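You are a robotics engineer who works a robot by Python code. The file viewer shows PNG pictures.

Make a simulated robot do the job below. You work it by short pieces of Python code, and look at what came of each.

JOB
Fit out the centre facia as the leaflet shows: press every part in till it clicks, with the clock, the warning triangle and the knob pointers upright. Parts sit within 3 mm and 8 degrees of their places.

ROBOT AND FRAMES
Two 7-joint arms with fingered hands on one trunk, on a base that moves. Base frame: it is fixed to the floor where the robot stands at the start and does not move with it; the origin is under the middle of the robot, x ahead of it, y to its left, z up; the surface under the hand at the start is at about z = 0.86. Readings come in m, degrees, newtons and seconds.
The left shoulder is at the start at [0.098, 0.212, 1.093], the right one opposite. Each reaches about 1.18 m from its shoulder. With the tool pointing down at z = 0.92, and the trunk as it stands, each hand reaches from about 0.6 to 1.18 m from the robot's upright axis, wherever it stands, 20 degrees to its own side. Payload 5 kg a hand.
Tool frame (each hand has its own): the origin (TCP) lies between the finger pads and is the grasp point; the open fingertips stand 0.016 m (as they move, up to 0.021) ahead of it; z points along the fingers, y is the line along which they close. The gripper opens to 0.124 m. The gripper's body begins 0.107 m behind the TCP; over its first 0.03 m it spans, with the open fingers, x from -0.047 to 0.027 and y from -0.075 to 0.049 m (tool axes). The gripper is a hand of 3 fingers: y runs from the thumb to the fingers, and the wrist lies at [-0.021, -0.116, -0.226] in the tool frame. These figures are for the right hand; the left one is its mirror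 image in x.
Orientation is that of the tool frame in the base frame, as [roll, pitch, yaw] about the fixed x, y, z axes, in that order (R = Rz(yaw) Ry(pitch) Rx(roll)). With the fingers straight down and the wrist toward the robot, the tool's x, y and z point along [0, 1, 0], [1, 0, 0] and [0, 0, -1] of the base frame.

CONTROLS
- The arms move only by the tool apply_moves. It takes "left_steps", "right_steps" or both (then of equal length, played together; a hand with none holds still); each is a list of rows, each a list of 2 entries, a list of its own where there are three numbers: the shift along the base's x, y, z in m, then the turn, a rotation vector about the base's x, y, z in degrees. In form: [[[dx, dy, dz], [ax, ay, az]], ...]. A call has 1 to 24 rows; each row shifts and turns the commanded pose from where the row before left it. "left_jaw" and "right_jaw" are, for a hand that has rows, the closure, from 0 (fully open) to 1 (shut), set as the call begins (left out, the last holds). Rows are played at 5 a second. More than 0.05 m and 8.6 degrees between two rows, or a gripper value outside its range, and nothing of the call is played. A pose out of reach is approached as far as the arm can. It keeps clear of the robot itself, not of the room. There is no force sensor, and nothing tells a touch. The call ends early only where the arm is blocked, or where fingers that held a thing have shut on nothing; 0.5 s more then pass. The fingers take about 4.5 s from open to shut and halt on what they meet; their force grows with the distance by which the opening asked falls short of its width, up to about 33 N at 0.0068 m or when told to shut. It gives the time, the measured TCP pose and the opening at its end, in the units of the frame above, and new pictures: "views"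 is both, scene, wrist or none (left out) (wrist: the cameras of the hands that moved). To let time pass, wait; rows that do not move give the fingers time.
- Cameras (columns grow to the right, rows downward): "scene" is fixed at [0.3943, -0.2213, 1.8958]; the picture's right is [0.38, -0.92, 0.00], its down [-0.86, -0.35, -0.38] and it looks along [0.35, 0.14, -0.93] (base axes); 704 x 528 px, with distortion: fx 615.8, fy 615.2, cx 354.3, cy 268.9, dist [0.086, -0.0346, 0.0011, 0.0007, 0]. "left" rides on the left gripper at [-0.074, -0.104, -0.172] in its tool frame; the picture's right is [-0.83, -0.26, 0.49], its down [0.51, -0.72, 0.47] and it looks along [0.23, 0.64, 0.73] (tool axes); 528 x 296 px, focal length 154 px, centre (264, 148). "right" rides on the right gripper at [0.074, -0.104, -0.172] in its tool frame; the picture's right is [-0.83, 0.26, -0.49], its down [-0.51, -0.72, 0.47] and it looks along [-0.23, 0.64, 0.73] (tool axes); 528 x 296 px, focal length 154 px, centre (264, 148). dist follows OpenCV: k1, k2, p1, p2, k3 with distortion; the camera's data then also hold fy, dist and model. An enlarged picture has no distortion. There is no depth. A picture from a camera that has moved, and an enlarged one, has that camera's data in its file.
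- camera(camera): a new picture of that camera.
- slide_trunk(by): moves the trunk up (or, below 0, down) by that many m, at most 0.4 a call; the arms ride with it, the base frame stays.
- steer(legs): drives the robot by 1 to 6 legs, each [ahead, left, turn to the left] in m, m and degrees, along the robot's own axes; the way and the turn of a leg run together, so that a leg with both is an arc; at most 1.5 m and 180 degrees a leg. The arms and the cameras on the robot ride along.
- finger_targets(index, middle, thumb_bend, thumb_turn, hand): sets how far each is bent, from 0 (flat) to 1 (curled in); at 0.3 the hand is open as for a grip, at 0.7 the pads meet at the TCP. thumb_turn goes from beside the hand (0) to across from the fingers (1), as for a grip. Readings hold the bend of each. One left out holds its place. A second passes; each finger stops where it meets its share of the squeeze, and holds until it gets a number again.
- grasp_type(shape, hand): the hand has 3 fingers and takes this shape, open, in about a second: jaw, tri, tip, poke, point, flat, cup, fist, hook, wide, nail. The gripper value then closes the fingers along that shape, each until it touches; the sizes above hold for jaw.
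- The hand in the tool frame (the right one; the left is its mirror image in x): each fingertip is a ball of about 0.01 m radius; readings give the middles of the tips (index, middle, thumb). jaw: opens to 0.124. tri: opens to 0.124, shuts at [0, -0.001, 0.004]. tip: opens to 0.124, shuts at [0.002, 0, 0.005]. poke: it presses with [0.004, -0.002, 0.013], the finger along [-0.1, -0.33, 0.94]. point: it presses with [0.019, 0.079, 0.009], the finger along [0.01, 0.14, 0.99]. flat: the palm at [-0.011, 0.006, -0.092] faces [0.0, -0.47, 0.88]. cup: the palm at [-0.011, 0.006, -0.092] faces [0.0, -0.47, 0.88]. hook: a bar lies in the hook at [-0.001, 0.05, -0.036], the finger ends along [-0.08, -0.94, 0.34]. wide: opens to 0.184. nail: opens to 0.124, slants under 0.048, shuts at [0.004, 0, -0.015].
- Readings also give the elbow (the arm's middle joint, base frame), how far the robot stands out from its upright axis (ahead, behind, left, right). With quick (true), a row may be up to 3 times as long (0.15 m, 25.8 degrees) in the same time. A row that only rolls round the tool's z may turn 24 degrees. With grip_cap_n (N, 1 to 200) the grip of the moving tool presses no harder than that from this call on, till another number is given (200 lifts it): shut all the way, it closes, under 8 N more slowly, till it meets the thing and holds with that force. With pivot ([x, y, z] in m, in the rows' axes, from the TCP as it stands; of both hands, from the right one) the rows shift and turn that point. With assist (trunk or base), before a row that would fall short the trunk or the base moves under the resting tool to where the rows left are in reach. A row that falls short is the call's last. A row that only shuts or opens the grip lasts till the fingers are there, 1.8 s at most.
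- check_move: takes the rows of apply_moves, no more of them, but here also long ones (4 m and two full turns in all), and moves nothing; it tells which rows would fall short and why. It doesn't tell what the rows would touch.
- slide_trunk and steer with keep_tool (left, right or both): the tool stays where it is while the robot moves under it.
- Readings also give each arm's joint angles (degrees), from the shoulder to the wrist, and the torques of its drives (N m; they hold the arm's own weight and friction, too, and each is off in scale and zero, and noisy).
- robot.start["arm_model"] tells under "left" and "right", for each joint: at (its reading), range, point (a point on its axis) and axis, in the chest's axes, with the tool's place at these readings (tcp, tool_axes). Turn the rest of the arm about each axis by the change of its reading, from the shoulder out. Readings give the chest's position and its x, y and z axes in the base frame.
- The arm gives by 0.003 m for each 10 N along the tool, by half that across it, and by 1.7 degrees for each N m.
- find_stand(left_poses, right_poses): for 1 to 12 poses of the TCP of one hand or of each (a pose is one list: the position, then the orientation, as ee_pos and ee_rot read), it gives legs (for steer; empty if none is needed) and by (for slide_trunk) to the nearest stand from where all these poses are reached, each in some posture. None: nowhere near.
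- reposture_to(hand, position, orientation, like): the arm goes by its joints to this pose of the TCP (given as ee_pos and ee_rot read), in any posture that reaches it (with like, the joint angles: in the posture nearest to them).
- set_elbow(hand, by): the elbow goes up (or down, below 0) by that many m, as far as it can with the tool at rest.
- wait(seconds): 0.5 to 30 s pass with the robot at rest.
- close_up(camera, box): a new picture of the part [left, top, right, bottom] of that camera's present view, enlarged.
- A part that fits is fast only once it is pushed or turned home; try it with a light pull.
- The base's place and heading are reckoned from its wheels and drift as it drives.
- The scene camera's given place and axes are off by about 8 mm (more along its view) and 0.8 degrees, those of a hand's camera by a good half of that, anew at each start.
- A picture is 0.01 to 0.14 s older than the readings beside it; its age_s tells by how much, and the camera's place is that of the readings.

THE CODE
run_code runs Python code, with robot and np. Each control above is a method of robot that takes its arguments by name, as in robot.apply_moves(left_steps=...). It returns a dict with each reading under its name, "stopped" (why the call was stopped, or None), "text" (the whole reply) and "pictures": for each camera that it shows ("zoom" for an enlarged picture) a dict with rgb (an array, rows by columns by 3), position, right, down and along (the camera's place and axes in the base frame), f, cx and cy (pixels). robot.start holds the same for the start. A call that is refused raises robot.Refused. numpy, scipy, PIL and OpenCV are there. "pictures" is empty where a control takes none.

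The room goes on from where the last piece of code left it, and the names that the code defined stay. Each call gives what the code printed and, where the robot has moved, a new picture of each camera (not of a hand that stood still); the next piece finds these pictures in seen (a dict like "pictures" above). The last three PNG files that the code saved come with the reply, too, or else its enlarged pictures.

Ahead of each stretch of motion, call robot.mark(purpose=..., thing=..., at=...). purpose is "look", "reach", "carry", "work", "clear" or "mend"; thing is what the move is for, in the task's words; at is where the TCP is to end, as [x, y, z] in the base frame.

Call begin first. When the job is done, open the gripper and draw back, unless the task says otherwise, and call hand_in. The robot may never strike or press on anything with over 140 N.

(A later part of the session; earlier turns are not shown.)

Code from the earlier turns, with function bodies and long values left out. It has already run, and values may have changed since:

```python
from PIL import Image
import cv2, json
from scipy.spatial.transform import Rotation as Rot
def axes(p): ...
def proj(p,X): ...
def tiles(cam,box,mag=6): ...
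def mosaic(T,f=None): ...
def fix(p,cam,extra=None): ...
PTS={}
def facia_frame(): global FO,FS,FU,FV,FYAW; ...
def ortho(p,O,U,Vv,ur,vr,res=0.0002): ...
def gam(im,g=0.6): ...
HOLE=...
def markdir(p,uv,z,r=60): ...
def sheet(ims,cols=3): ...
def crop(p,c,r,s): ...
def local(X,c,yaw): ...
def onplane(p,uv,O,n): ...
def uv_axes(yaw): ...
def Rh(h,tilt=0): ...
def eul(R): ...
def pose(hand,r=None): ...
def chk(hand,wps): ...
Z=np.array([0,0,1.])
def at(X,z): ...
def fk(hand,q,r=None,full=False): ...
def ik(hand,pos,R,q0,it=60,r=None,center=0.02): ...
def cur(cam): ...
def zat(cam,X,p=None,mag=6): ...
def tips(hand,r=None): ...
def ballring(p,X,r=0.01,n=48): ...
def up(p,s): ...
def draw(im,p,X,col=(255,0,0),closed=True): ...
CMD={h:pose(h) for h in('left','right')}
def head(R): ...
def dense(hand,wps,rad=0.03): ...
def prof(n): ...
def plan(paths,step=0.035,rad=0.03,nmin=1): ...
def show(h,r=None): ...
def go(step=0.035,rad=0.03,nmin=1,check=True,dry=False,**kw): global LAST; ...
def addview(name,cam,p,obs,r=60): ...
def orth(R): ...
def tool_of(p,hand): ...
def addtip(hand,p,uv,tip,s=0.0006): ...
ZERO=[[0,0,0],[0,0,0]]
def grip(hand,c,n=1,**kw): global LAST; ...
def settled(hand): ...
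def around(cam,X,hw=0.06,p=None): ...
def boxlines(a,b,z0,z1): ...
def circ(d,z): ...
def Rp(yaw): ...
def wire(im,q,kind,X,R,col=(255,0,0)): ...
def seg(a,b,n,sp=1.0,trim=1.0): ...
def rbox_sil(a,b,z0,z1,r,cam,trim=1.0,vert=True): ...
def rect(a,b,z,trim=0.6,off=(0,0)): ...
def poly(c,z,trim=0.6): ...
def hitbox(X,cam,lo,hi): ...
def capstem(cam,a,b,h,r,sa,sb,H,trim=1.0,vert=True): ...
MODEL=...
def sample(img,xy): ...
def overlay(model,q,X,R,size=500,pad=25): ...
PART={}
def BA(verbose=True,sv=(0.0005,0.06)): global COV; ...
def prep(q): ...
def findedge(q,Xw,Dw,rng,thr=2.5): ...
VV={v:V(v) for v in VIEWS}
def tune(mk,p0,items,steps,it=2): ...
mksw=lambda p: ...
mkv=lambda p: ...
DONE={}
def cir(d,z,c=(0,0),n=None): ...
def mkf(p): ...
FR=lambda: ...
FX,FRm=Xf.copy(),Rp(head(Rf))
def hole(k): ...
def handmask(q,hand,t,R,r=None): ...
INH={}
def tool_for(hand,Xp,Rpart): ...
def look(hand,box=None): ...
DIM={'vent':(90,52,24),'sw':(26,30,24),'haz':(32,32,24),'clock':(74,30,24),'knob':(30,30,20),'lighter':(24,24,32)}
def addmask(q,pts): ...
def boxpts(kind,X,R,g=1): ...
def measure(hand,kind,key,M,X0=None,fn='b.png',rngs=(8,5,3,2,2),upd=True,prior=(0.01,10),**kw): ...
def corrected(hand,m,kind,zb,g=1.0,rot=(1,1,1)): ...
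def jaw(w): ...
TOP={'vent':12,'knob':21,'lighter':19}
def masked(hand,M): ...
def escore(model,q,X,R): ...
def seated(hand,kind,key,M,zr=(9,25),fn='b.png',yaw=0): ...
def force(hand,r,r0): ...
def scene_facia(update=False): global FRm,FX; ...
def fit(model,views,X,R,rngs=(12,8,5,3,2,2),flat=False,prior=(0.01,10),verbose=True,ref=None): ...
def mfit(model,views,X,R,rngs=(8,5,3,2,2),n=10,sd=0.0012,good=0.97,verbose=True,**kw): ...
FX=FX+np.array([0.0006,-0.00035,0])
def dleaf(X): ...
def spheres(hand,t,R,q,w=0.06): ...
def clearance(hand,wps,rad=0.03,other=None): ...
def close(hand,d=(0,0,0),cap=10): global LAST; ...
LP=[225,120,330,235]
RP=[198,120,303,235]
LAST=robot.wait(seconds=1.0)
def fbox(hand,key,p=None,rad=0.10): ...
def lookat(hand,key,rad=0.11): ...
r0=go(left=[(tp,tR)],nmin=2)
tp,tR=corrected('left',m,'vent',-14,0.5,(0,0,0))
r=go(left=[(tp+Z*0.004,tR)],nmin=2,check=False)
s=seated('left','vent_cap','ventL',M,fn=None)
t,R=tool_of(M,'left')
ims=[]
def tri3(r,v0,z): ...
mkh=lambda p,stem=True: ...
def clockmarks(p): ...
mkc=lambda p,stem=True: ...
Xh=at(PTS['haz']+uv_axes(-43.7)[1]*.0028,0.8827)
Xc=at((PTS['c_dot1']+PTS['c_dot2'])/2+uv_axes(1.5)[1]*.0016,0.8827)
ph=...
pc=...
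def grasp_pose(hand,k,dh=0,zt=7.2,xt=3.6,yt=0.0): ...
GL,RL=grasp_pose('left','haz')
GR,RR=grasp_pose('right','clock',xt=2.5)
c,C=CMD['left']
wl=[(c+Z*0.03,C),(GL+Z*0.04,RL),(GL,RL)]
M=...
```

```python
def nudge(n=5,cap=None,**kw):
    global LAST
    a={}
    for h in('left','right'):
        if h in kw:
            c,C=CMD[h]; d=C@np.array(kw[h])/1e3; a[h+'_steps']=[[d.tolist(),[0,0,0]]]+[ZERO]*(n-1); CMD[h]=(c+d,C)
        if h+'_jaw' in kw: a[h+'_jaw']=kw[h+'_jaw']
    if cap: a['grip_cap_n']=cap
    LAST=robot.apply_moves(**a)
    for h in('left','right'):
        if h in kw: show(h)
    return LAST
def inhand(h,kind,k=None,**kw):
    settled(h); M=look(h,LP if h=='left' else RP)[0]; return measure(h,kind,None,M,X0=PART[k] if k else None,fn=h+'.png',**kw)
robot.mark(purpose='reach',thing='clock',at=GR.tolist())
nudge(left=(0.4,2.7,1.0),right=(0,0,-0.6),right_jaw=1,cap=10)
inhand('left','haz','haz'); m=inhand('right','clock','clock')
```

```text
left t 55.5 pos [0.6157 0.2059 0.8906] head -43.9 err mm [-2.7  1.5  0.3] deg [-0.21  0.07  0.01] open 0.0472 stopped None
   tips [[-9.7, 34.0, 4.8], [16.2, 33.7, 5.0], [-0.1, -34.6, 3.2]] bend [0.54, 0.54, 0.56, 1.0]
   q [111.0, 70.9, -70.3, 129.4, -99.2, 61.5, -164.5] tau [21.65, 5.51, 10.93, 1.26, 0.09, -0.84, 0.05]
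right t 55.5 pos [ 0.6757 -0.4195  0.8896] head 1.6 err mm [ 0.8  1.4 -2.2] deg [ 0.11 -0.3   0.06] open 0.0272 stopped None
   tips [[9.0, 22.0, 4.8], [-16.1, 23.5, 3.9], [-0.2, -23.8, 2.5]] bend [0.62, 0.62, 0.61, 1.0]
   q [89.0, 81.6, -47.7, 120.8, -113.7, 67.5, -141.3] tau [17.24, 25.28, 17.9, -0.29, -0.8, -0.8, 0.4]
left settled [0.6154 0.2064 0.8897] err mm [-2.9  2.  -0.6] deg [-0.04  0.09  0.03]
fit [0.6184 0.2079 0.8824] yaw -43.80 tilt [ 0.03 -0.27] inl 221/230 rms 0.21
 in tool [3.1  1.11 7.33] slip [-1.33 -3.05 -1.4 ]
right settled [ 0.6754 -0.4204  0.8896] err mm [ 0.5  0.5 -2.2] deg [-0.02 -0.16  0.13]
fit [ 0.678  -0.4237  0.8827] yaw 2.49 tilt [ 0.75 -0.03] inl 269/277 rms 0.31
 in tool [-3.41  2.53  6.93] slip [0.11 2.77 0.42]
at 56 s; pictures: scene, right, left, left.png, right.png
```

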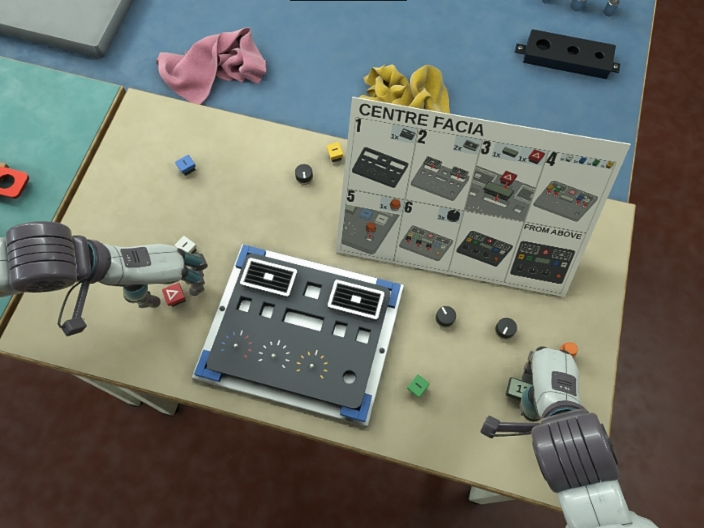

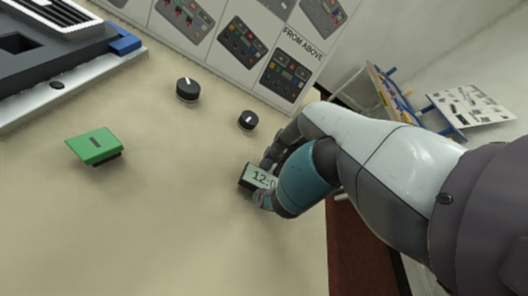

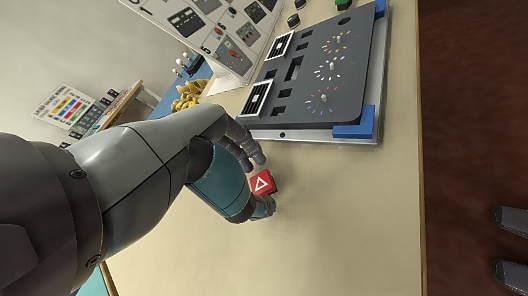

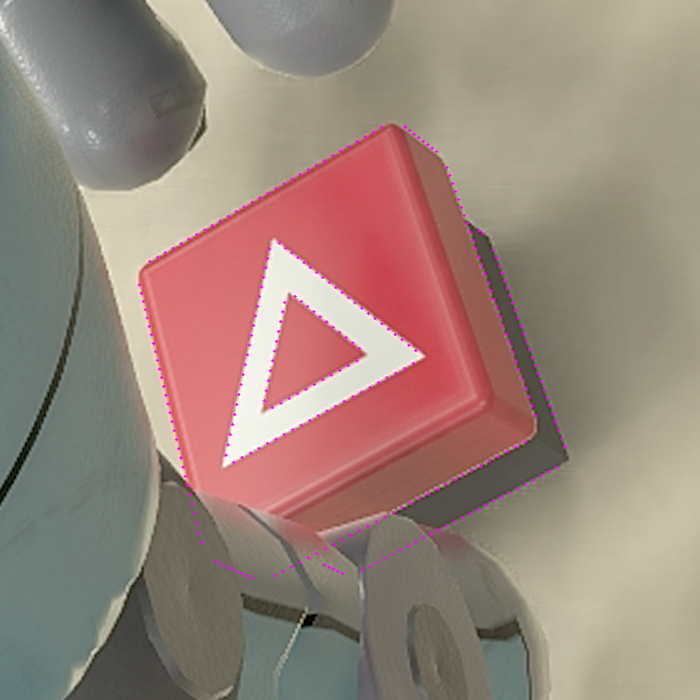

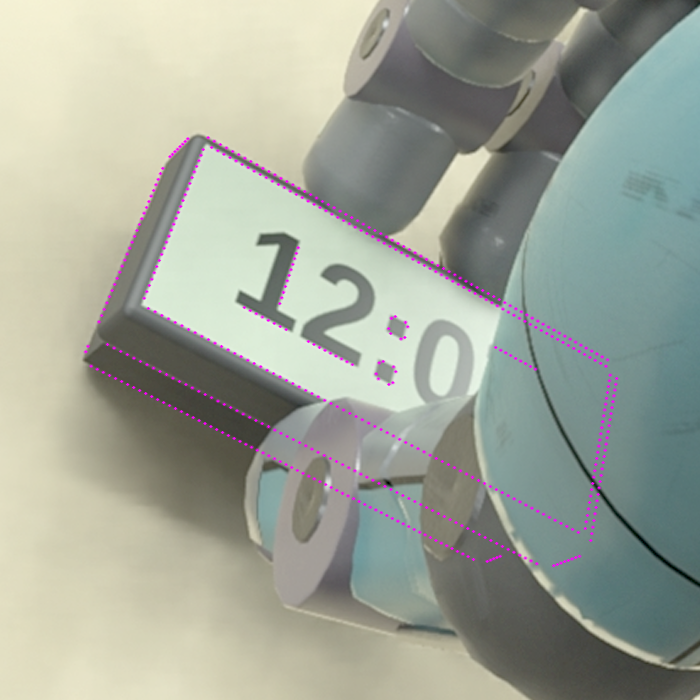

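```python
c,C=CMD['right']
tp,tR=tool_for('right',hole('clock')+Z*0.031,FRm)
robot.mark(purpose='carry',thing='clock',at=tp.tolist())
go(right=[(c+Z*0.008,C)],nmin=2)
m=inhand('right','clock')
```

```text
right t 56.3 pos [ 0.6752 -0.4225  0.8981] head 1.6 err mm [ 0.3 -1.6 -1.7] deg [ 0.11 -0.3   0.06] open 0.0269 stopped None
   tips [[9.0, 22.0, 4.8], [-16.1, 23.5, 3.9], [-0.2, -23.8, 2.5]] bend [0.62, 0.62, 0.61, 1.0]
   q [89.5, 81.7, -47.1, 120.7, -112.9, 68.2, -141.7] tau [17.48, 23.5, 18.51, -0.17, -0.75, -0.81, 0.47]
right settled [ 0.6743 -0.4217  0.8979] err mm [-0.6 -0.8 -1.9] deg [ 0.03 -0.25  0.06]
fit [ 0.6769 -0.425   0.8909] yaw 2.24 tilt [ 0.5  -0.19] inl 266/276 rms 0.32
 in tool [-3.41  2.47  7.05] slip [-0.01 -0.07  0.12]
at 56 s; pictures: scene, right, right.png
```

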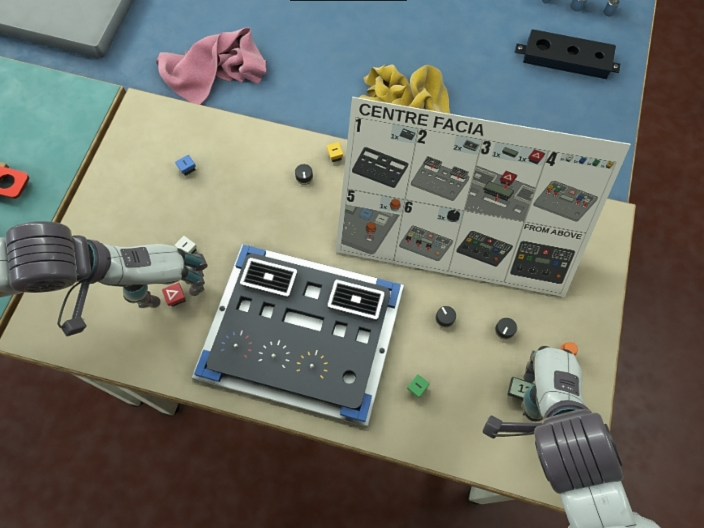

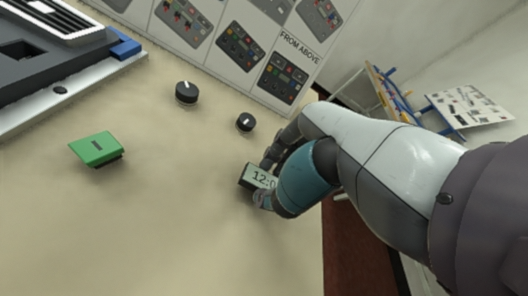

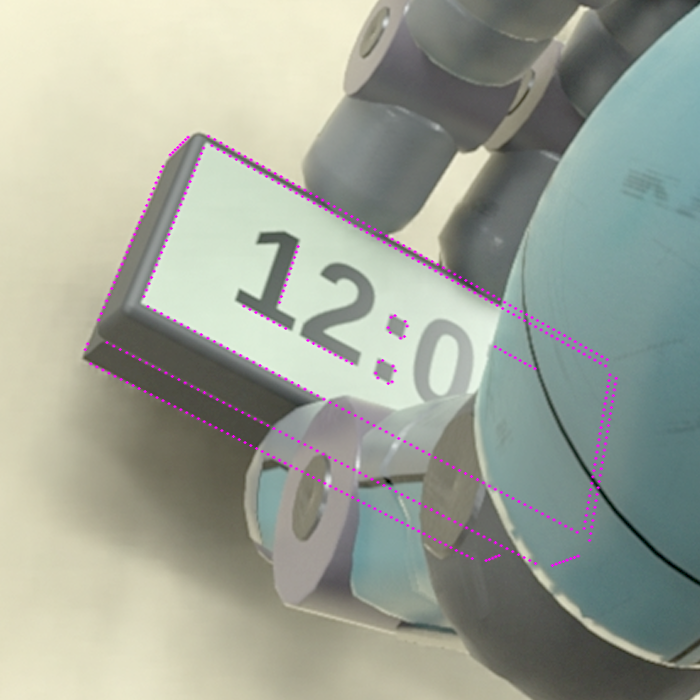

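```python
c,C=CMD['right']
tp,tR=tool_for('right',hole('clock')+Z*0.032,FRm)
wps=[(at(c,0.953),C),(at(tp,0.953),tR),(tp,tR)]
cl=clearance('right',wps); assert min(cl)>0.025
robot.mark(purpose='carry',thing='clock',at=tp.tolist())
go(right=wps,step=0.03)
M=lookat('right','clock'); m=measure('right','clock_cap','clock',M)
```

```text
clearance leaflet (np.float64(0.103), 0, 599) other arm (np.float64(0.135), (2, 2), 599) end q [ 114.   37.  -70.  128. -127.   99. -105.] e 0.0000
right t 60.4 pos [ 0.6567 -0.0204  0.9223] head 5.2 err mm [ 2.3  0.1 -2.2] deg [-0.11 -0.16 -0.17] open 0.0269 stopped None
   tips [[9.0, 22.0, 4.8], [-16.1, 23.5, 3.9], [-0.2, -23.8, 2.5]] bend [0.62, 0.62, 0.61, 1.0]
   q [111.7, 36.3, -67.1, 127.3, -128.9, 100.7, -106.7] tau [27.0, 0.2, 17.1, 0.44, -1.43, -0.32, 0.37]
right settled [ 0.6561 -0.0185  0.9232] err mm [ 1.7  2.  -1.4] deg [-0.2  -0.07 -0.15]
fit [ 0.6593 -0.0218  0.9157] yaw 6.03 tilt [-0.28 -0.12] inl 207/211 rms 0.25
 in tool [-3.49  2.81  7.59] slip [-0.07  0.35  0.54]
fit [ 0.5781 -0.0034  0.8862] yaw 5.97 tilt [ 0.05 -0.08] inl 717/765 rms 0.27
 hole seen - model mm [-0.59  0.39  0.54]
 REL top [-1.32  2.8  29.59] bottom [-1.33  2.94  5.59] rot [0.33 0.01 0.06]
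at 60 s; pictures: scene, right, b.png
```

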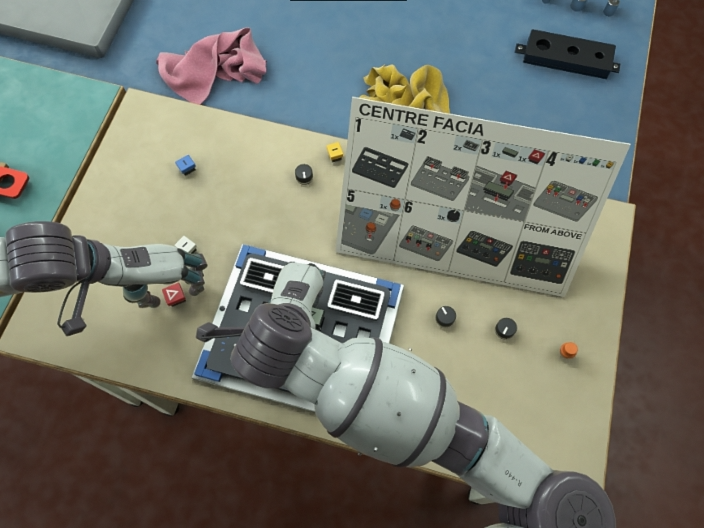

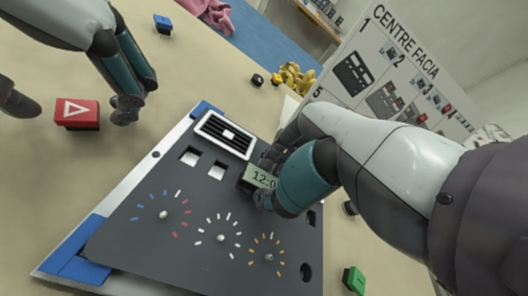

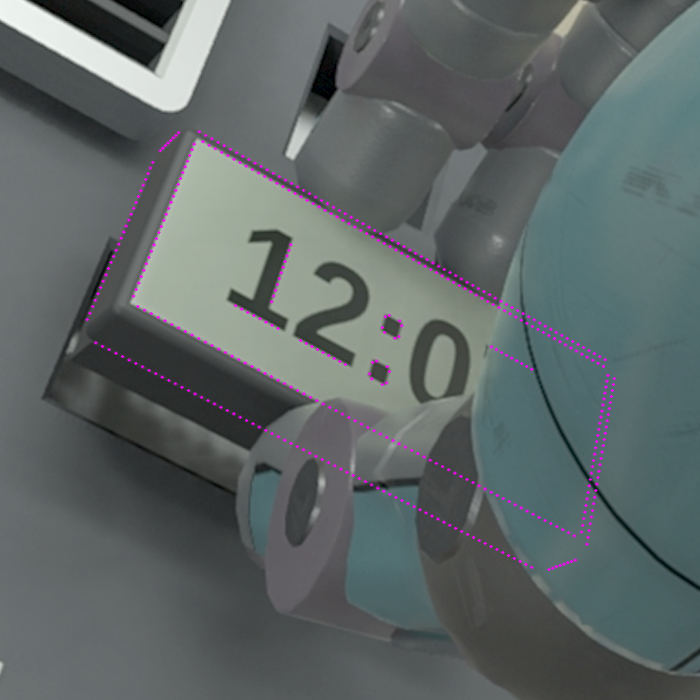

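```python
def regist(q,Xf,Rf):
    A=FRm@Rf.T; R=A@axes(q); k=dict(q); k.update(position=FX+A@(q['position']-Xf),right=R[:,0],down=R[:,1],along=R[:,2]); return k
def otherview(cam,key,rad=0.12):
    p=cur(cam); q=fix(p,cam); g=np.array([[u,v,z] for u in np.linspace(-107,163,28) for v in np.linspace(-48,172,23) for z in(0,35)])
    g=g[np.linalg.norm(g[:,:2]-HOLE[key],axis=1)<np.where(g[:,2]>0,50,rad*1e3)]; P=FX+g@FRm.T/1e3; P=P[(P-q['position'])@q['along']>0.05]; u=proj(q,P)
    M=mosaic(tiles(cam,[u[:,0].min()-4,u[:,1].min()-4,u[:,0].max()+4,u[:,1].max()+4]))
    if cam=='scene': q=fix(M,cam); q['mask']=np.zeros(q['rgb'].shape[:2],np.uint8)
    else: q=masked(cam,M)[0]
    prep(q); q2=dict(q); q2['mask']=q['mask'].copy()
    for k,kd in DONE.items():
        a,b_,h=DIM[kd]; addmask(q2,proj(q,hole(k)+np.array([[i*(a/2+1),j*(b_/2+1),z] for i in(-1,1) for j in(-1,1) for z in(0,TOP.get(kd,10.5))])@FRm.T/1e3))
    return regist(q,*mfit('facia',[q2],FX,FRm,(8,5,3,2),good=0.9,n=6,prior=([.002,.002,.00002],[.003,.003,1]) if cam=='scene' else (0.01,10)))
def stereo(m,kind,key,qs,fn='c.png'):
    A=FRm@m['Rf'].T; Xf=m['H']-m['Rf']@np.r_[HOLE[key],0]/1e3; q=regist(m['q'],Xf,m['Rf'])
    X,Q=mfit(kind,[q]+qs,FX+A@(m['X']-Xf),A@m['Q'],(4,3,2),n=4,sd=0.0003,good=0.9); H=hole(key)
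    top=FRm.T@(X-H)*1e3; bot=FRm.T@(X-Q[:,2]*DIM[kind][2]/1e3-H)*1e3; rv=np.degrees(Rot.from_matrix(FRm.T@Q).as_rotvec())
    print(' STEREO top',top.round(2),'bottom',bot.round(2),'rot',rv.round(2))
    if fn: Image.fromarray(sheet([overlay(kind,k,X,Q,600,40) for k in qs],len(qs))).save(fn)
    o=dict(m); o.update(top=top,bot=bot,rv=rv); return o
tp,tR=corrected('right',m,'clock',1.5,0.7,(0,0,0))
robot.mark(purpose='carry',thing='clock',at=(tp-Z*.0155).tolist())
r0=go(right=[(tp,tR)],nmin=2)
M=lookat('right','clock'); m=measure('right','clock_cap','clock',M)
ql=otherview('left','clock'); m2=stereo(m,'clock_cap','clock',[ql])
```

```text
right t 61.2 pos [ 0.6535 -0.022   0.9194] head 5.2 err mm [ 1.1 -0.3 -1.1] deg [-0.11 -0.16 -0.17] open 0.0274 stopped None
   tips [[9.0, 22.0, 4.8], [-16.1, 23.5, 3.9], [-0.2, -23.8, 2.5]] bend [0.62, 0.62, 0.61, 1.0]
   q [111.3, 36.6, -67.3, 127.8, -129.3, 100.7, -106.4] tau [26.94, 0.22, 16.75, 0.43, -1.39, -0.29, 0.39]
right settled [ 0.6534 -0.0205  0.9174] err mm [ 1.   1.2 -3.1] deg [-0.25 -0.03 -0.17]
fit [ 0.6568 -0.0236  0.9097] yaw 5.09 tilt [-0.03  0.27] inl 216/220 rms 0.21
 in tool [-3.35  2.93  7.72] slip [0.14 0.12 0.14]
fit [ 0.5785 -0.004   0.8843] yaw 5.98 tilt [0.13 0.  ] inl 677/728 rms 0.27
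 hole seen - model mm [-0.24 -0.21 -1.46]
 REL top [-0.34 -0.24 25.62] bottom [-0.22 -0.18  1.62] rot [ 0.12 -0.28 -0.89]
fit [ 0.5777 -0.0045  0.8848] yaw 6.15 tilt [ 0.03 -0.15] inl 1059/1123 rms 0.26
fit [ 0.6566 -0.0233  0.9118] yaw 5.16 tilt [0.23 0.28] inl 473/580 rms 0.23
 STEREO top [-0.51 -0.62 26.26] bottom [-0.41 -0.73  2.26] rot [-0.25 -0.25 -0.85]
at 61 s; pictures: scene, right, b.png, c.png
```

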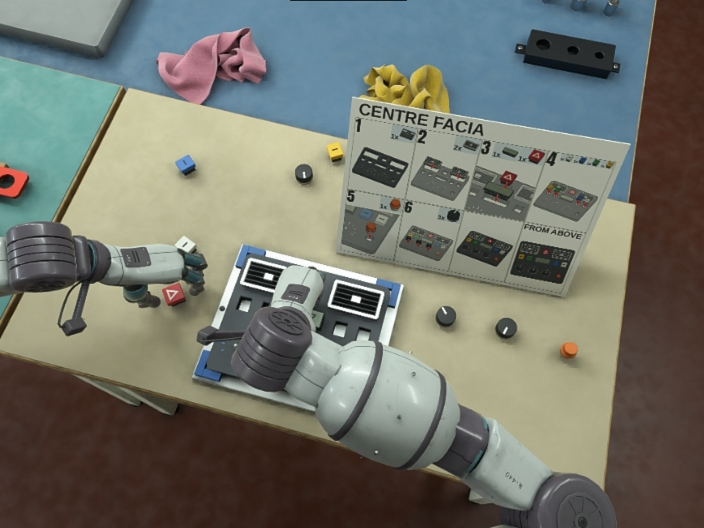

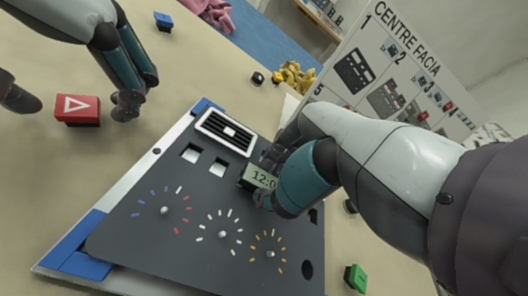

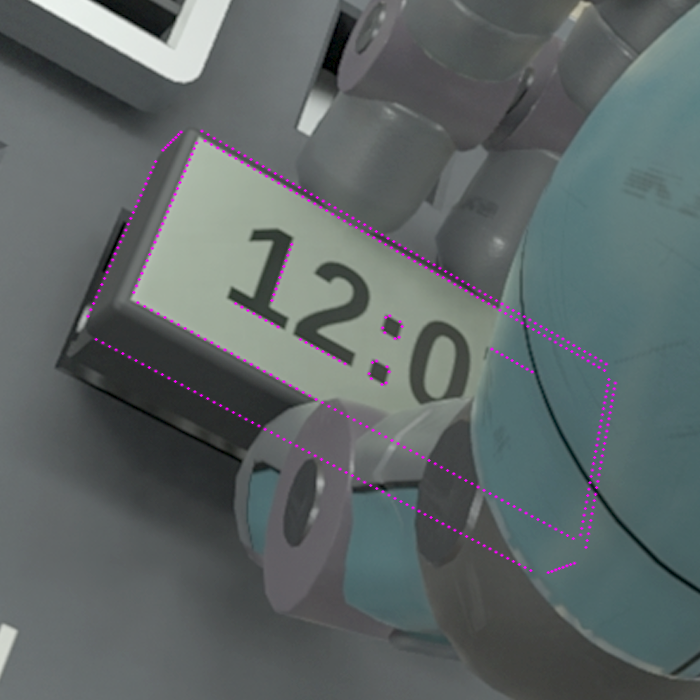

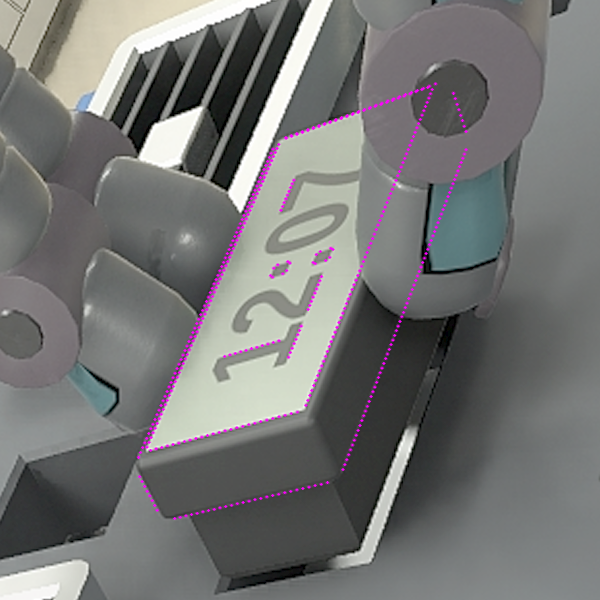

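```python
tp,tR=corrected('right',m2,'clock',-14,0.7,(0,0,1.3))
robot.mark(purpose='work',thing='clock',at=tp.tolist())
c,C=CMD['right']
r=go(right=[(at(tp,c[2]-.001),tR),(tp+Z*0.004,tR)],step=0.004,check=False); force('right',r,r0)
M=lookat('right','clock'); m=measure('right','clock_cap','clock',M,fn='a.png')
assert m['top'][2]<16
r=go(right=[(tp-Z*0.010,tR)],step=0.004,check=False); force('right',r,r0)
M=lookat('right','clock'); m=measure('right','clock_cap','clock',M)
ql=otherview('left','clock'); m2=stereo(m,'clock_cap','clock',[ql])
```

```text
right t 62.5 pos [ 0.6527 -0.022   0.9061] head 5.9 err mm [-0.2 -0.1 -2.1] deg [-0.31 -0.18 -0.24] open 0.0274 stopped None
   tips [[9.0, 22.0, 4.8], [-15.9, 22.3, 4.9], [0.6, -23.5, 2.7]] bend [0.62, 0.62, 0.61, 1.0]
   q [110.4, 37.1, -68.0, 128.0, -130.3, 99.3, -107.1] tau [26.94, 0.4, 16.55, 0.12, -1.44, -0.23, 0.43]
   force on world N [ 0.5 -0.1 -0.4]
right settled [ 0.654  -0.0208  0.9067] err mm [ 1.1  1.1 -1.5] deg [-0.3  -0.07 -0.18]
fit [ 0.6568 -0.0237  0.8999] yaw 5.54 tilt [0.29 0.69] inl 215/223 rms 0.20
 in tool [-3.07  2.36  6.83] slip [ 0.28 -0.57 -0.9 ]
fit [ 0.5785 -0.0035  0.8856] yaw 5.96 tilt [0.04 0.02] inl 654/719 rms 0.28
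 hole seen - model mm [-0.27  0.24  0.04]
 REL top [ 0.19 -0.21 14.34] bottom [ 0.46 -0.34 -9.66] rot [-0.32 -0.65 -0.42]
right t 63.8 pos [ 0.6529 -0.0223  0.9043] head 6.0 err mm [-0.  -0.4 10.1] deg [ 0.18 -0.03 -0.14] open 0.029 stopped None
   tips [[9.0, 22.0, 4.8], [-14.6, 23.1, 3.9], [-0.3, -23.5, 3.3]] bend [0.62, 0.62, 0.6, 1.0]
   q [110.0, 37.3, -68.0, 127.8, -130.4, 98.7, -107.0] tau [18.02, 2.67, 7.53, -1.05, 0.46, 0.92, 0.04]
   force on world N [  0.2  -1.6 -17.6]
right settled [ 0.6518 -0.0207  0.903 ] err mm [-1.2  1.2  8.8] deg [ 0.15  0.22 -0.34]
fit [ 0.6553 -0.0237  0.8957] yaw 5.82 tilt [-0.06  0.35] inl 195/201 rms 0.18
 in tool [-3.38  3.18  7.36] slip [-0.31  0.82  0.53]
fit [ 0.5766 -0.0038  0.8848] yaw 5.84 tilt [ 0.18 -0.  ] inl 644/709 rms 0.28
 hole seen - model mm [-2.2  -0.23 -0.98]
 REL top [-0.17  0.28 11.12] bottom [ -0.01   0.36 -12.88] rot [ 0.21 -0.38 -0.02]
fit [ 0.579  -0.0044  0.8866] yaw 6.12 tilt [ 0.05 -0.14] inl 977/1093 rms 0.27
fit [ 0.6569 -0.0234  0.8975] yaw 6.01 tilt [0.21 0.33] inl 426/547 rms 0.23
 STEREO top [-0.39 -0.26 12.01] bottom [ -0.26  -0.37 -11.99] rot [-0.25 -0.31 -0.  ]
at 64 s; pictures: scene, right, a.png, b.png, c.png
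```

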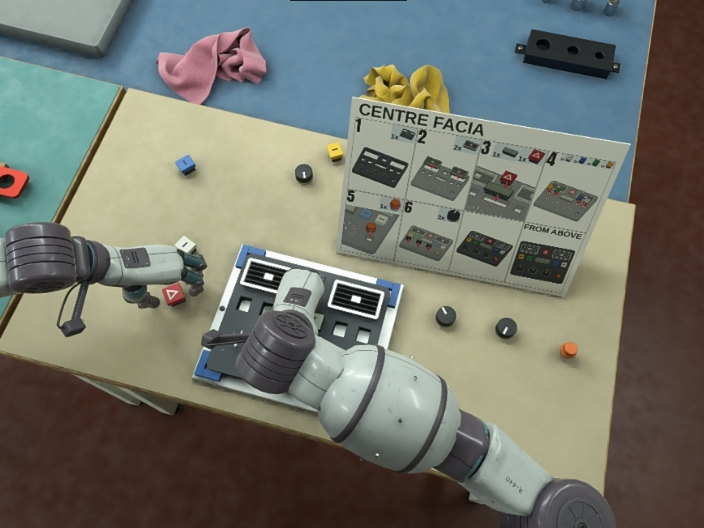

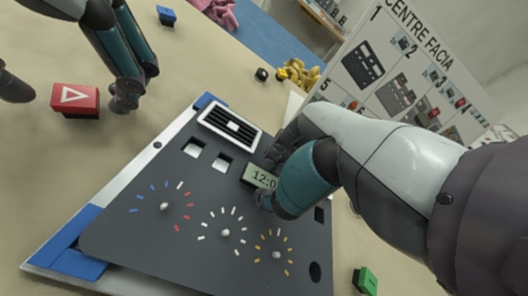

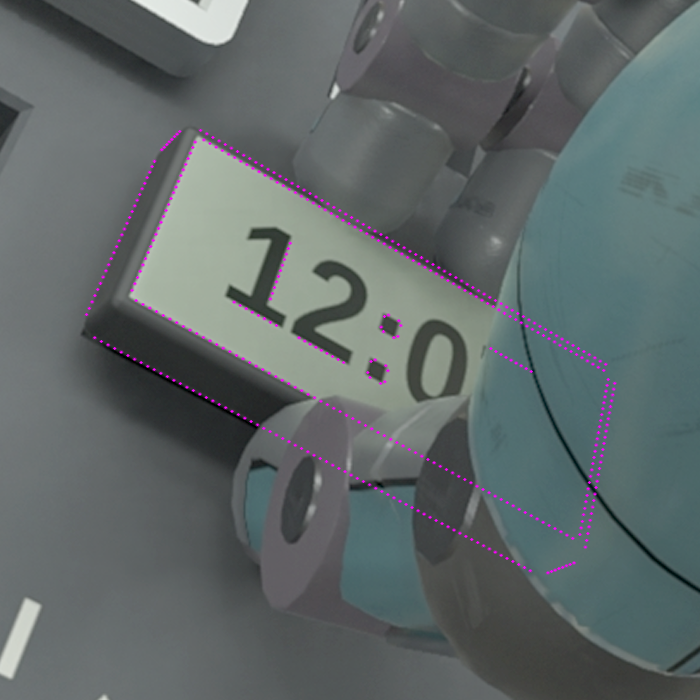

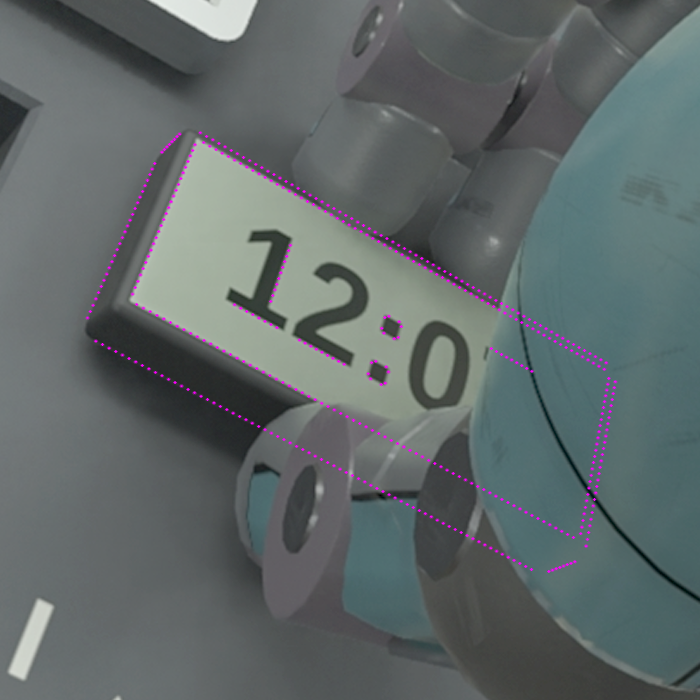

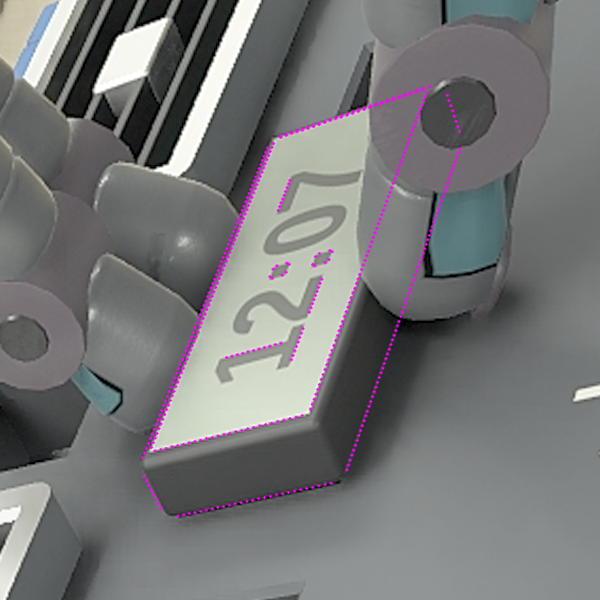

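```python
KEEP={}
def both(hand,kind,key,tag,others=None,zr=(9,25)):
    M=lookat(hand,key); q,t,R=masked(hand,M); prep(q); q2=dict(q); q2['mask']=q['mask'].copy()
    for k,kd in list(DONE.items())+[(key,kind.split('_')[0])]:
        a,b_,h=DIM[kd]; top=TOP.get(kd,10.5)+(5 if k==key else 0)
        addmask(q2,proj(q,hole(k)+np.array([[i*(a/2+1),j*(b_/2+1),z] for i in(-1,1) for j in(-1,1) for z in(0,top)])@FRm.T/1e3))
    T=np.array(LAST[hand+'_fingertips']); addmask(q2,np.concatenate([proj(q,ballring(q,t+R@(T[i]+o),.011)) for i in(0,1) for o in([0,0,0],[0,.035,-.05])]))
    Xf,Rf=mfit('facia',[q2],FX,FRm,(10,6,4,3,2),good=0.95,n=8); qs=[regist(q,Xf,Rf)]; A=FRm@Rf.T; tt=FX+A@(t-Xf)
    qs+=[otherview(o,key) for o in (others if others is not None else ['left' if hand=='right' else 'right'])]
    H=hole(key); zs=np.arange(zr[0],zr[1],0.25); sc=np.array([sum(escore(kind,k,H+Z*z/1e3,FRm) for k in qs) for z in zs]); z=zs[sc.argmax()]
    X,Q=mfit(kind,qs,H+Z*z/1e3,FRm,(5,3,2),n=5,sd=0.0004,good=0.93,prior=(0.002,3))
    top=FRm.T@(X-H)*1e3; rv=np.degrees(Rot.from_matrix(FRm.T@Q).as_rotvec()); print(' SEATED',key,tag,'scan z',z,'top',top.round(2),'rot',rv.round(2),'| TCP rel hole',(FRm.T@(tt-H)*1e3).round(2))
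    Image.fromarray(sheet([overlay(kind,k,X,Q,600,45) for k in qs],len(qs))).save(tag+'.png')
    KEEP[key,tag]=[{a:b for a,b in k.items() if a!='_g'} for k in qs]
    return dict(top=top,rv=rv,tcp=FRm.T@(tt-H)*1e3)
c,C=CMD['right']; H=hole('clock')
up1=at(c,0.9065); up2=at(c+FRm[:,1]*.003,0.9195)
robot.mark(purpose='work',thing='clock',at=at(up2,0.912).tolist())
go(right=[(up1,C)],nmin=3,right_jaw=jaw(0.035),check=False)
go(right=[(up2,C)],step=0.012)
r0=grip('right',jaw(0.003),grip_cap_n=200)
s=both('right','clock_cap','clock','a')
```

```text
right t 64.9 pos [ 0.6522 -0.0209  0.9051] head 5.8 err mm [-0.7  1.  -1.4] deg [-0.21 -0.17 -0.34] open 0.0348 stopped None
   tips [[9.2, 25.4, 5.1], [-15.1, 25.9, 3.5], [0.3, -27.0, 3.3]] bend [0.6, 0.6, 0.58, 1.0]
   q [110.3, 37.1, -68.1, 128.1, -130.4, 99.3, -106.8] tau [26.93, 0.51, 15.82, 0.55, -1.4, -0.23, 0.38]
right t 65.9 pos [ 0.6564 -0.021   0.9185] head 5.8 err mm [ 0.5  0.6 -1. ] deg [-0.21 -0.17 -0.34] open 0.0359 stopped None
   tips [[9.1, 27.3, 5.3], [-14.9, 26.3, 3.4], [0.7, -28.7, 3.1]] bend [0.59, 0.59, 0.58, 1.0]
   q [111.4, 36.9, -67.3, 127.5, -129.1, 99.8, -107.4] tau [26.83, -0.95, 16.28, 0.08, -1.28, -0.18, 0.44]
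right t 68.0 pos [ 0.6565 -0.021   0.9181] head 5.8 err mm [ 0.6  0.6 -1.4] deg [-0.21 -0.17 -0.34] open 0.0045 stopped None
   tips [[9.1, 6.5, 4.4], [-14.7, 6.8, 2.9], [0.4, -6.0, 0.2]] bend [0.71, 0.71, 0.72, 1.0]
   q [111.3, 36.9, -67.4, 127.5, -129.1, 99.7, -107.4] tau [27.14, -0.58, 16.48, 0.12, -1.34, -0.27, 0.44]
right settled [ 0.6562 -0.0203  0.9176] err mm [ 0.3  1.3 -1.9] deg [-0.21  0.09 -0.13]
fit [ 0.578  -0.003   0.8852] yaw 6.05 tilt [ 0.28 -0.07] inl 702/757 rms 0.27
fit [ 0.5791 -0.0048  0.8844] yaw 6.04 tilt [ 0.14 -0.15] inl 1204/1297 rms 0.25
fit [ 0.657  -0.0235  0.8976] yaw 6.24 tilt [-0.17  0.01] inl 473/527 rms 0.25
 SEATED clock a scan z 11.75 top [-0.25 -0.23 12.06] rot [ 0.17 -0.03  0.23] | TCP rel hole [-2.62 -0.28 32.8 ]
at 68 s; pictures: scene, right, a.png
```

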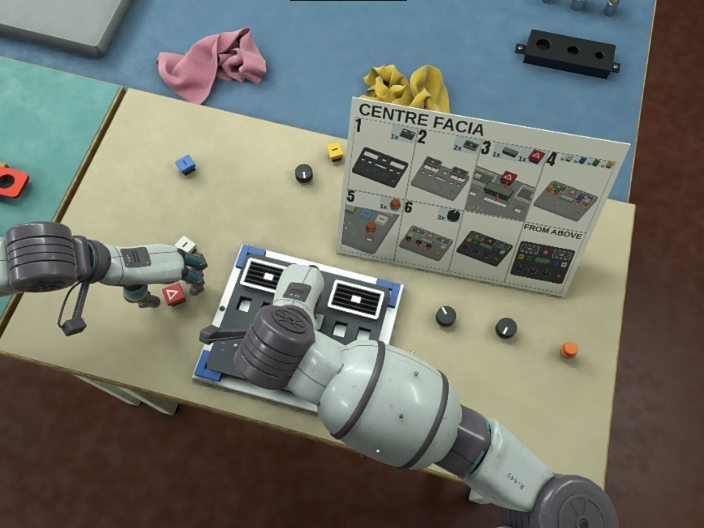

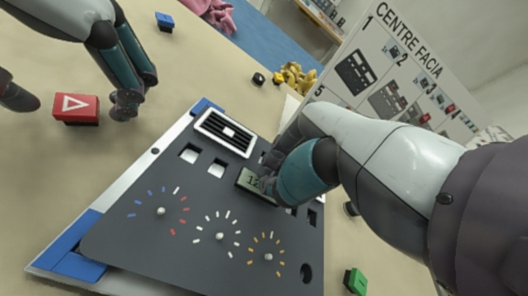

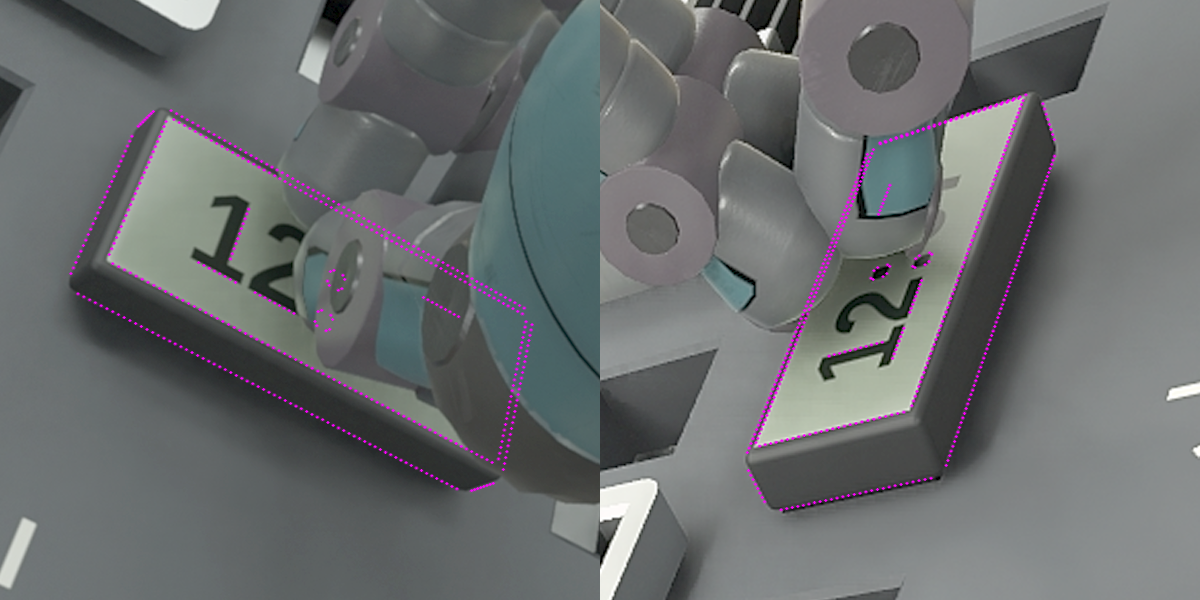

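```python
c,C=CMD['right']
robot.mark(purpose='work',thing='clock',at=at(c,0.911).tolist())
for zc,tag in((0.905,'a'),(0.893,'b')):
    r=go(right=[(at(c,zc),C)],step=0.005,check=False); force('right',r,r0)
    s=both('right','clock_cap','clock',tag)
    if r['stopped']: break
```

```text
right t 69.2 pos [ 0.6559 -0.0206  0.9167] head 6.0 err mm [ 0.   1.  11.7] deg [ 0.08 -0.04 -0.14] open 0.0021 stopped None
   tips [[9.2, 11.3, 5.1], [-15.0, 11.8, 3.9], [-0.8, -10.1, 3.0]] bend [0.68, 0.69, 0.69, 1.0]
   q [111.0, 36.9, -67.5, 127.4, -129.3, 99.4, -107.3] tau [17.98, 0.19, 7.27, -0.85, 0.58, 0.08, 0.35]
   force on world N [  0.8   1.8 -18.1]
right settled [ 0.6543 -0.0213  0.9146] err mm [-1.6  0.4  9.6] deg [-0.07  0.11 -0.19]
fit [ 0.5776 -0.0045  0.8846] yaw 5.98 tilt [ 0.16 -0.01] inl 692/744 rms 0.27
fit [ 0.5774 -0.0047  0.8846] yaw 6.07 tilt [ 0.08 -0.2 ] inl 1118/1233 rms 0.26
fit [ 0.6573 -0.0237  0.8964] yaw 6.22 tilt [-0.26 -0.01] inl 403/438 rms 0.24
 SEATED clock a scan z 10.75 top [ 0.04  0.05 10.86] rot [ 0.26 -0.01  0.21] | TCP rel hole [-3.37 -1.6  30.15]
right t 70.5 pos [ 0.6552 -0.022   0.9149] head 5.9 err mm [-0.7 -0.4 21.9] deg [ 0.49 -0.1  -0.24] open 0.0031 stopped None
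   tips [[9.7, 12.9, 5.8], [-15.0, 11.8, 3.9], [-0.8, -10.1, 3.0]] bend [0.68, 0.69, 0.69, 1.0]
   q [110.6, 37.3, -67.3, 127.4, -129.3, 98.7, -107.3] tau [8.84, 0.83, -3.89, -1.46, 3.04, 1.55, -0.17]
   force on world N [ -1.3   0.5 -37.1]
right settled [ 0.6544 -0.0212  0.914 ] err mm [-1.4  0.4 21. ] deg [ 0.6   0.1  -0.06]
fit [ 0.5781 -0.0039  0.8842] yaw 6.09 tilt [ 0.18 -0.05] inl 690/740 rms 0.28
fit [ 0.5784 -0.0041  0.8854] yaw 6.08 tilt [ 0.11 -0.13] inl 1122/1239 rms 0.25
fit [ 0.6573 -0.0237  0.8964] yaw 6.24 tilt [-0.28 -0.03] inl 409/441 rms 0.24
 SEATED clock b scan z 10.75 top [ 0.03  0.05 10.84] rot [0.28 0.   0.22] | TCP rel hole [-2.74 -2.04 30.  ]
at 71 s; pictures: scene, a.png, b.png
```

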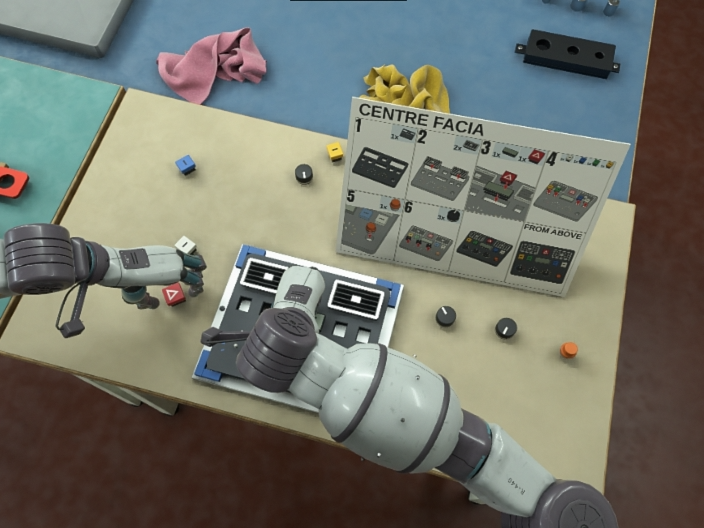

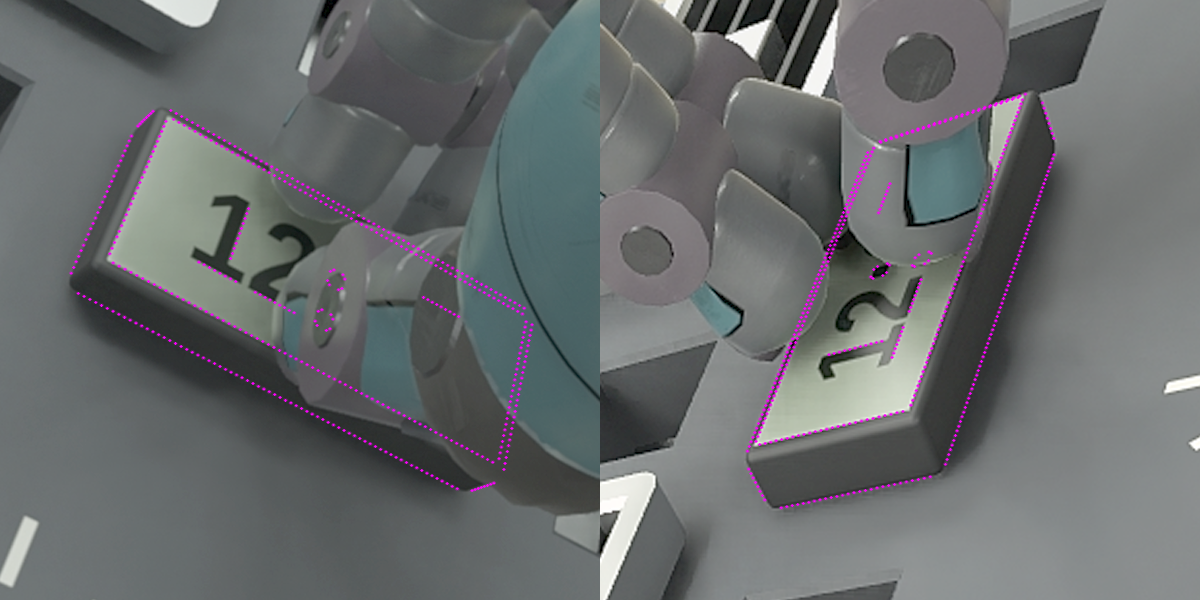

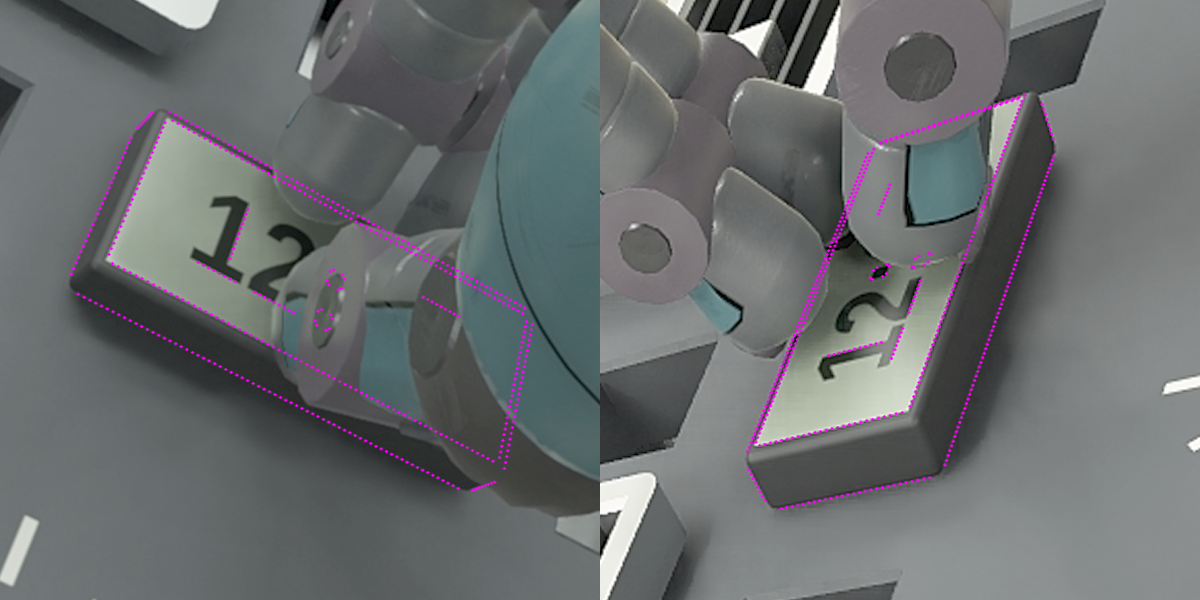

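```python
c,C=CMD['right']; c=c-FRm[:,1]*0.0015
robot.mark(purpose='work',thing='clock',at=at(c,0.910).tolist())
go(right=[(at(c,0.919),C)],step=0.014,check=False)
grip('right',jaw(0.036))
go(right=[(at(c,0.9062),C)],step=0.008,check=False)
s=both('right','clock_cap','clock','a')
```

```text
right t 71.6 pos [ 0.6552 -0.0229  0.9182] head 5.9 err mm [ 0.8 -1.1 -0.8] deg [-0.1  -0.26 -0.24] open 0.0024 stopped None
   tips [[8.3, 10.3, 4.8], [-15.0, 11.8, 3.9], [0.7, -12.2, 4.7]] bend [0.7, 0.69, 0.69, 1.0]
   q [111.4, 37.2, -67.3, 127.9, -128.9, 99.7, -107.2] tau [27.05, -0.57, 16.29, 0.58, -1.39, -0.19, 0.42]
right t 72.8 pos [ 0.6552 -0.0229  0.9182] head 5.9 err mm [ 0.8 -1.1 -0.8] deg [-0.1  -0.26 -0.24] open 0.0351 stopped None
   tips [[7.6, 28.0, 4.8], [-15.1, 27.7, 4.9], [0.0, -28.9, 3.7]] bend [0.58, 0.58, 0.59, 1.0]
   q [111.4, 37.2, -67.3, 127.9, -129.0, 99.7, -107.2] tau [26.82, -0.19, 16.9, -0.16, -1.4, -0.3, 0.41]
right t 73.7 pos [ 0.6538 -0.023   0.9065] head 5.9 err mm [-0.6 -1.2  0.3] deg [-0.   -0.25 -0.24] open 0.0351 stopped None
   tips [[7.6, 28.0, 4.8], [-15.1, 27.7, 4.9], [0.0, -28.9, 3.7]] bend [0.58, 0.58, 0.59, 1.0]
   q [110.5, 37.4, -68.1, 128.0, -130.2, 98.9, -107.0] tau [26.54, 0.63, 16.34, 0.22, -1.4, -0.36, 0.4]
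right settled [ 0.6541 -0.0217  0.9066] err mm [-0.3  0.1  0.4] deg [-0.08 -0.03 -0.14]
fit [ 0.5785 -0.0036  0.8857] yaw 6.02 tilt [ 0.1  -0.01] inl 670/726 rms 0.27
fit [ 0.5793 -0.0041  0.8862] yaw 6.14 tilt [ 0.02 -0.03] inl 986/1086 rms 0.29
fit [ 0.6573 -0.0238  0.8964] yaw 6.17 tilt [-0.06 -0.02] inl 486/569 rms 0.21
 SEATED clock a scan z 10.75 top [ 0.04  0.04 10.9 ] rot [0.06 0.01 0.15] | TCP rel hole [-2.05 -2.67 21.04]
at 74 s; pictures: scene, right, a.png
```

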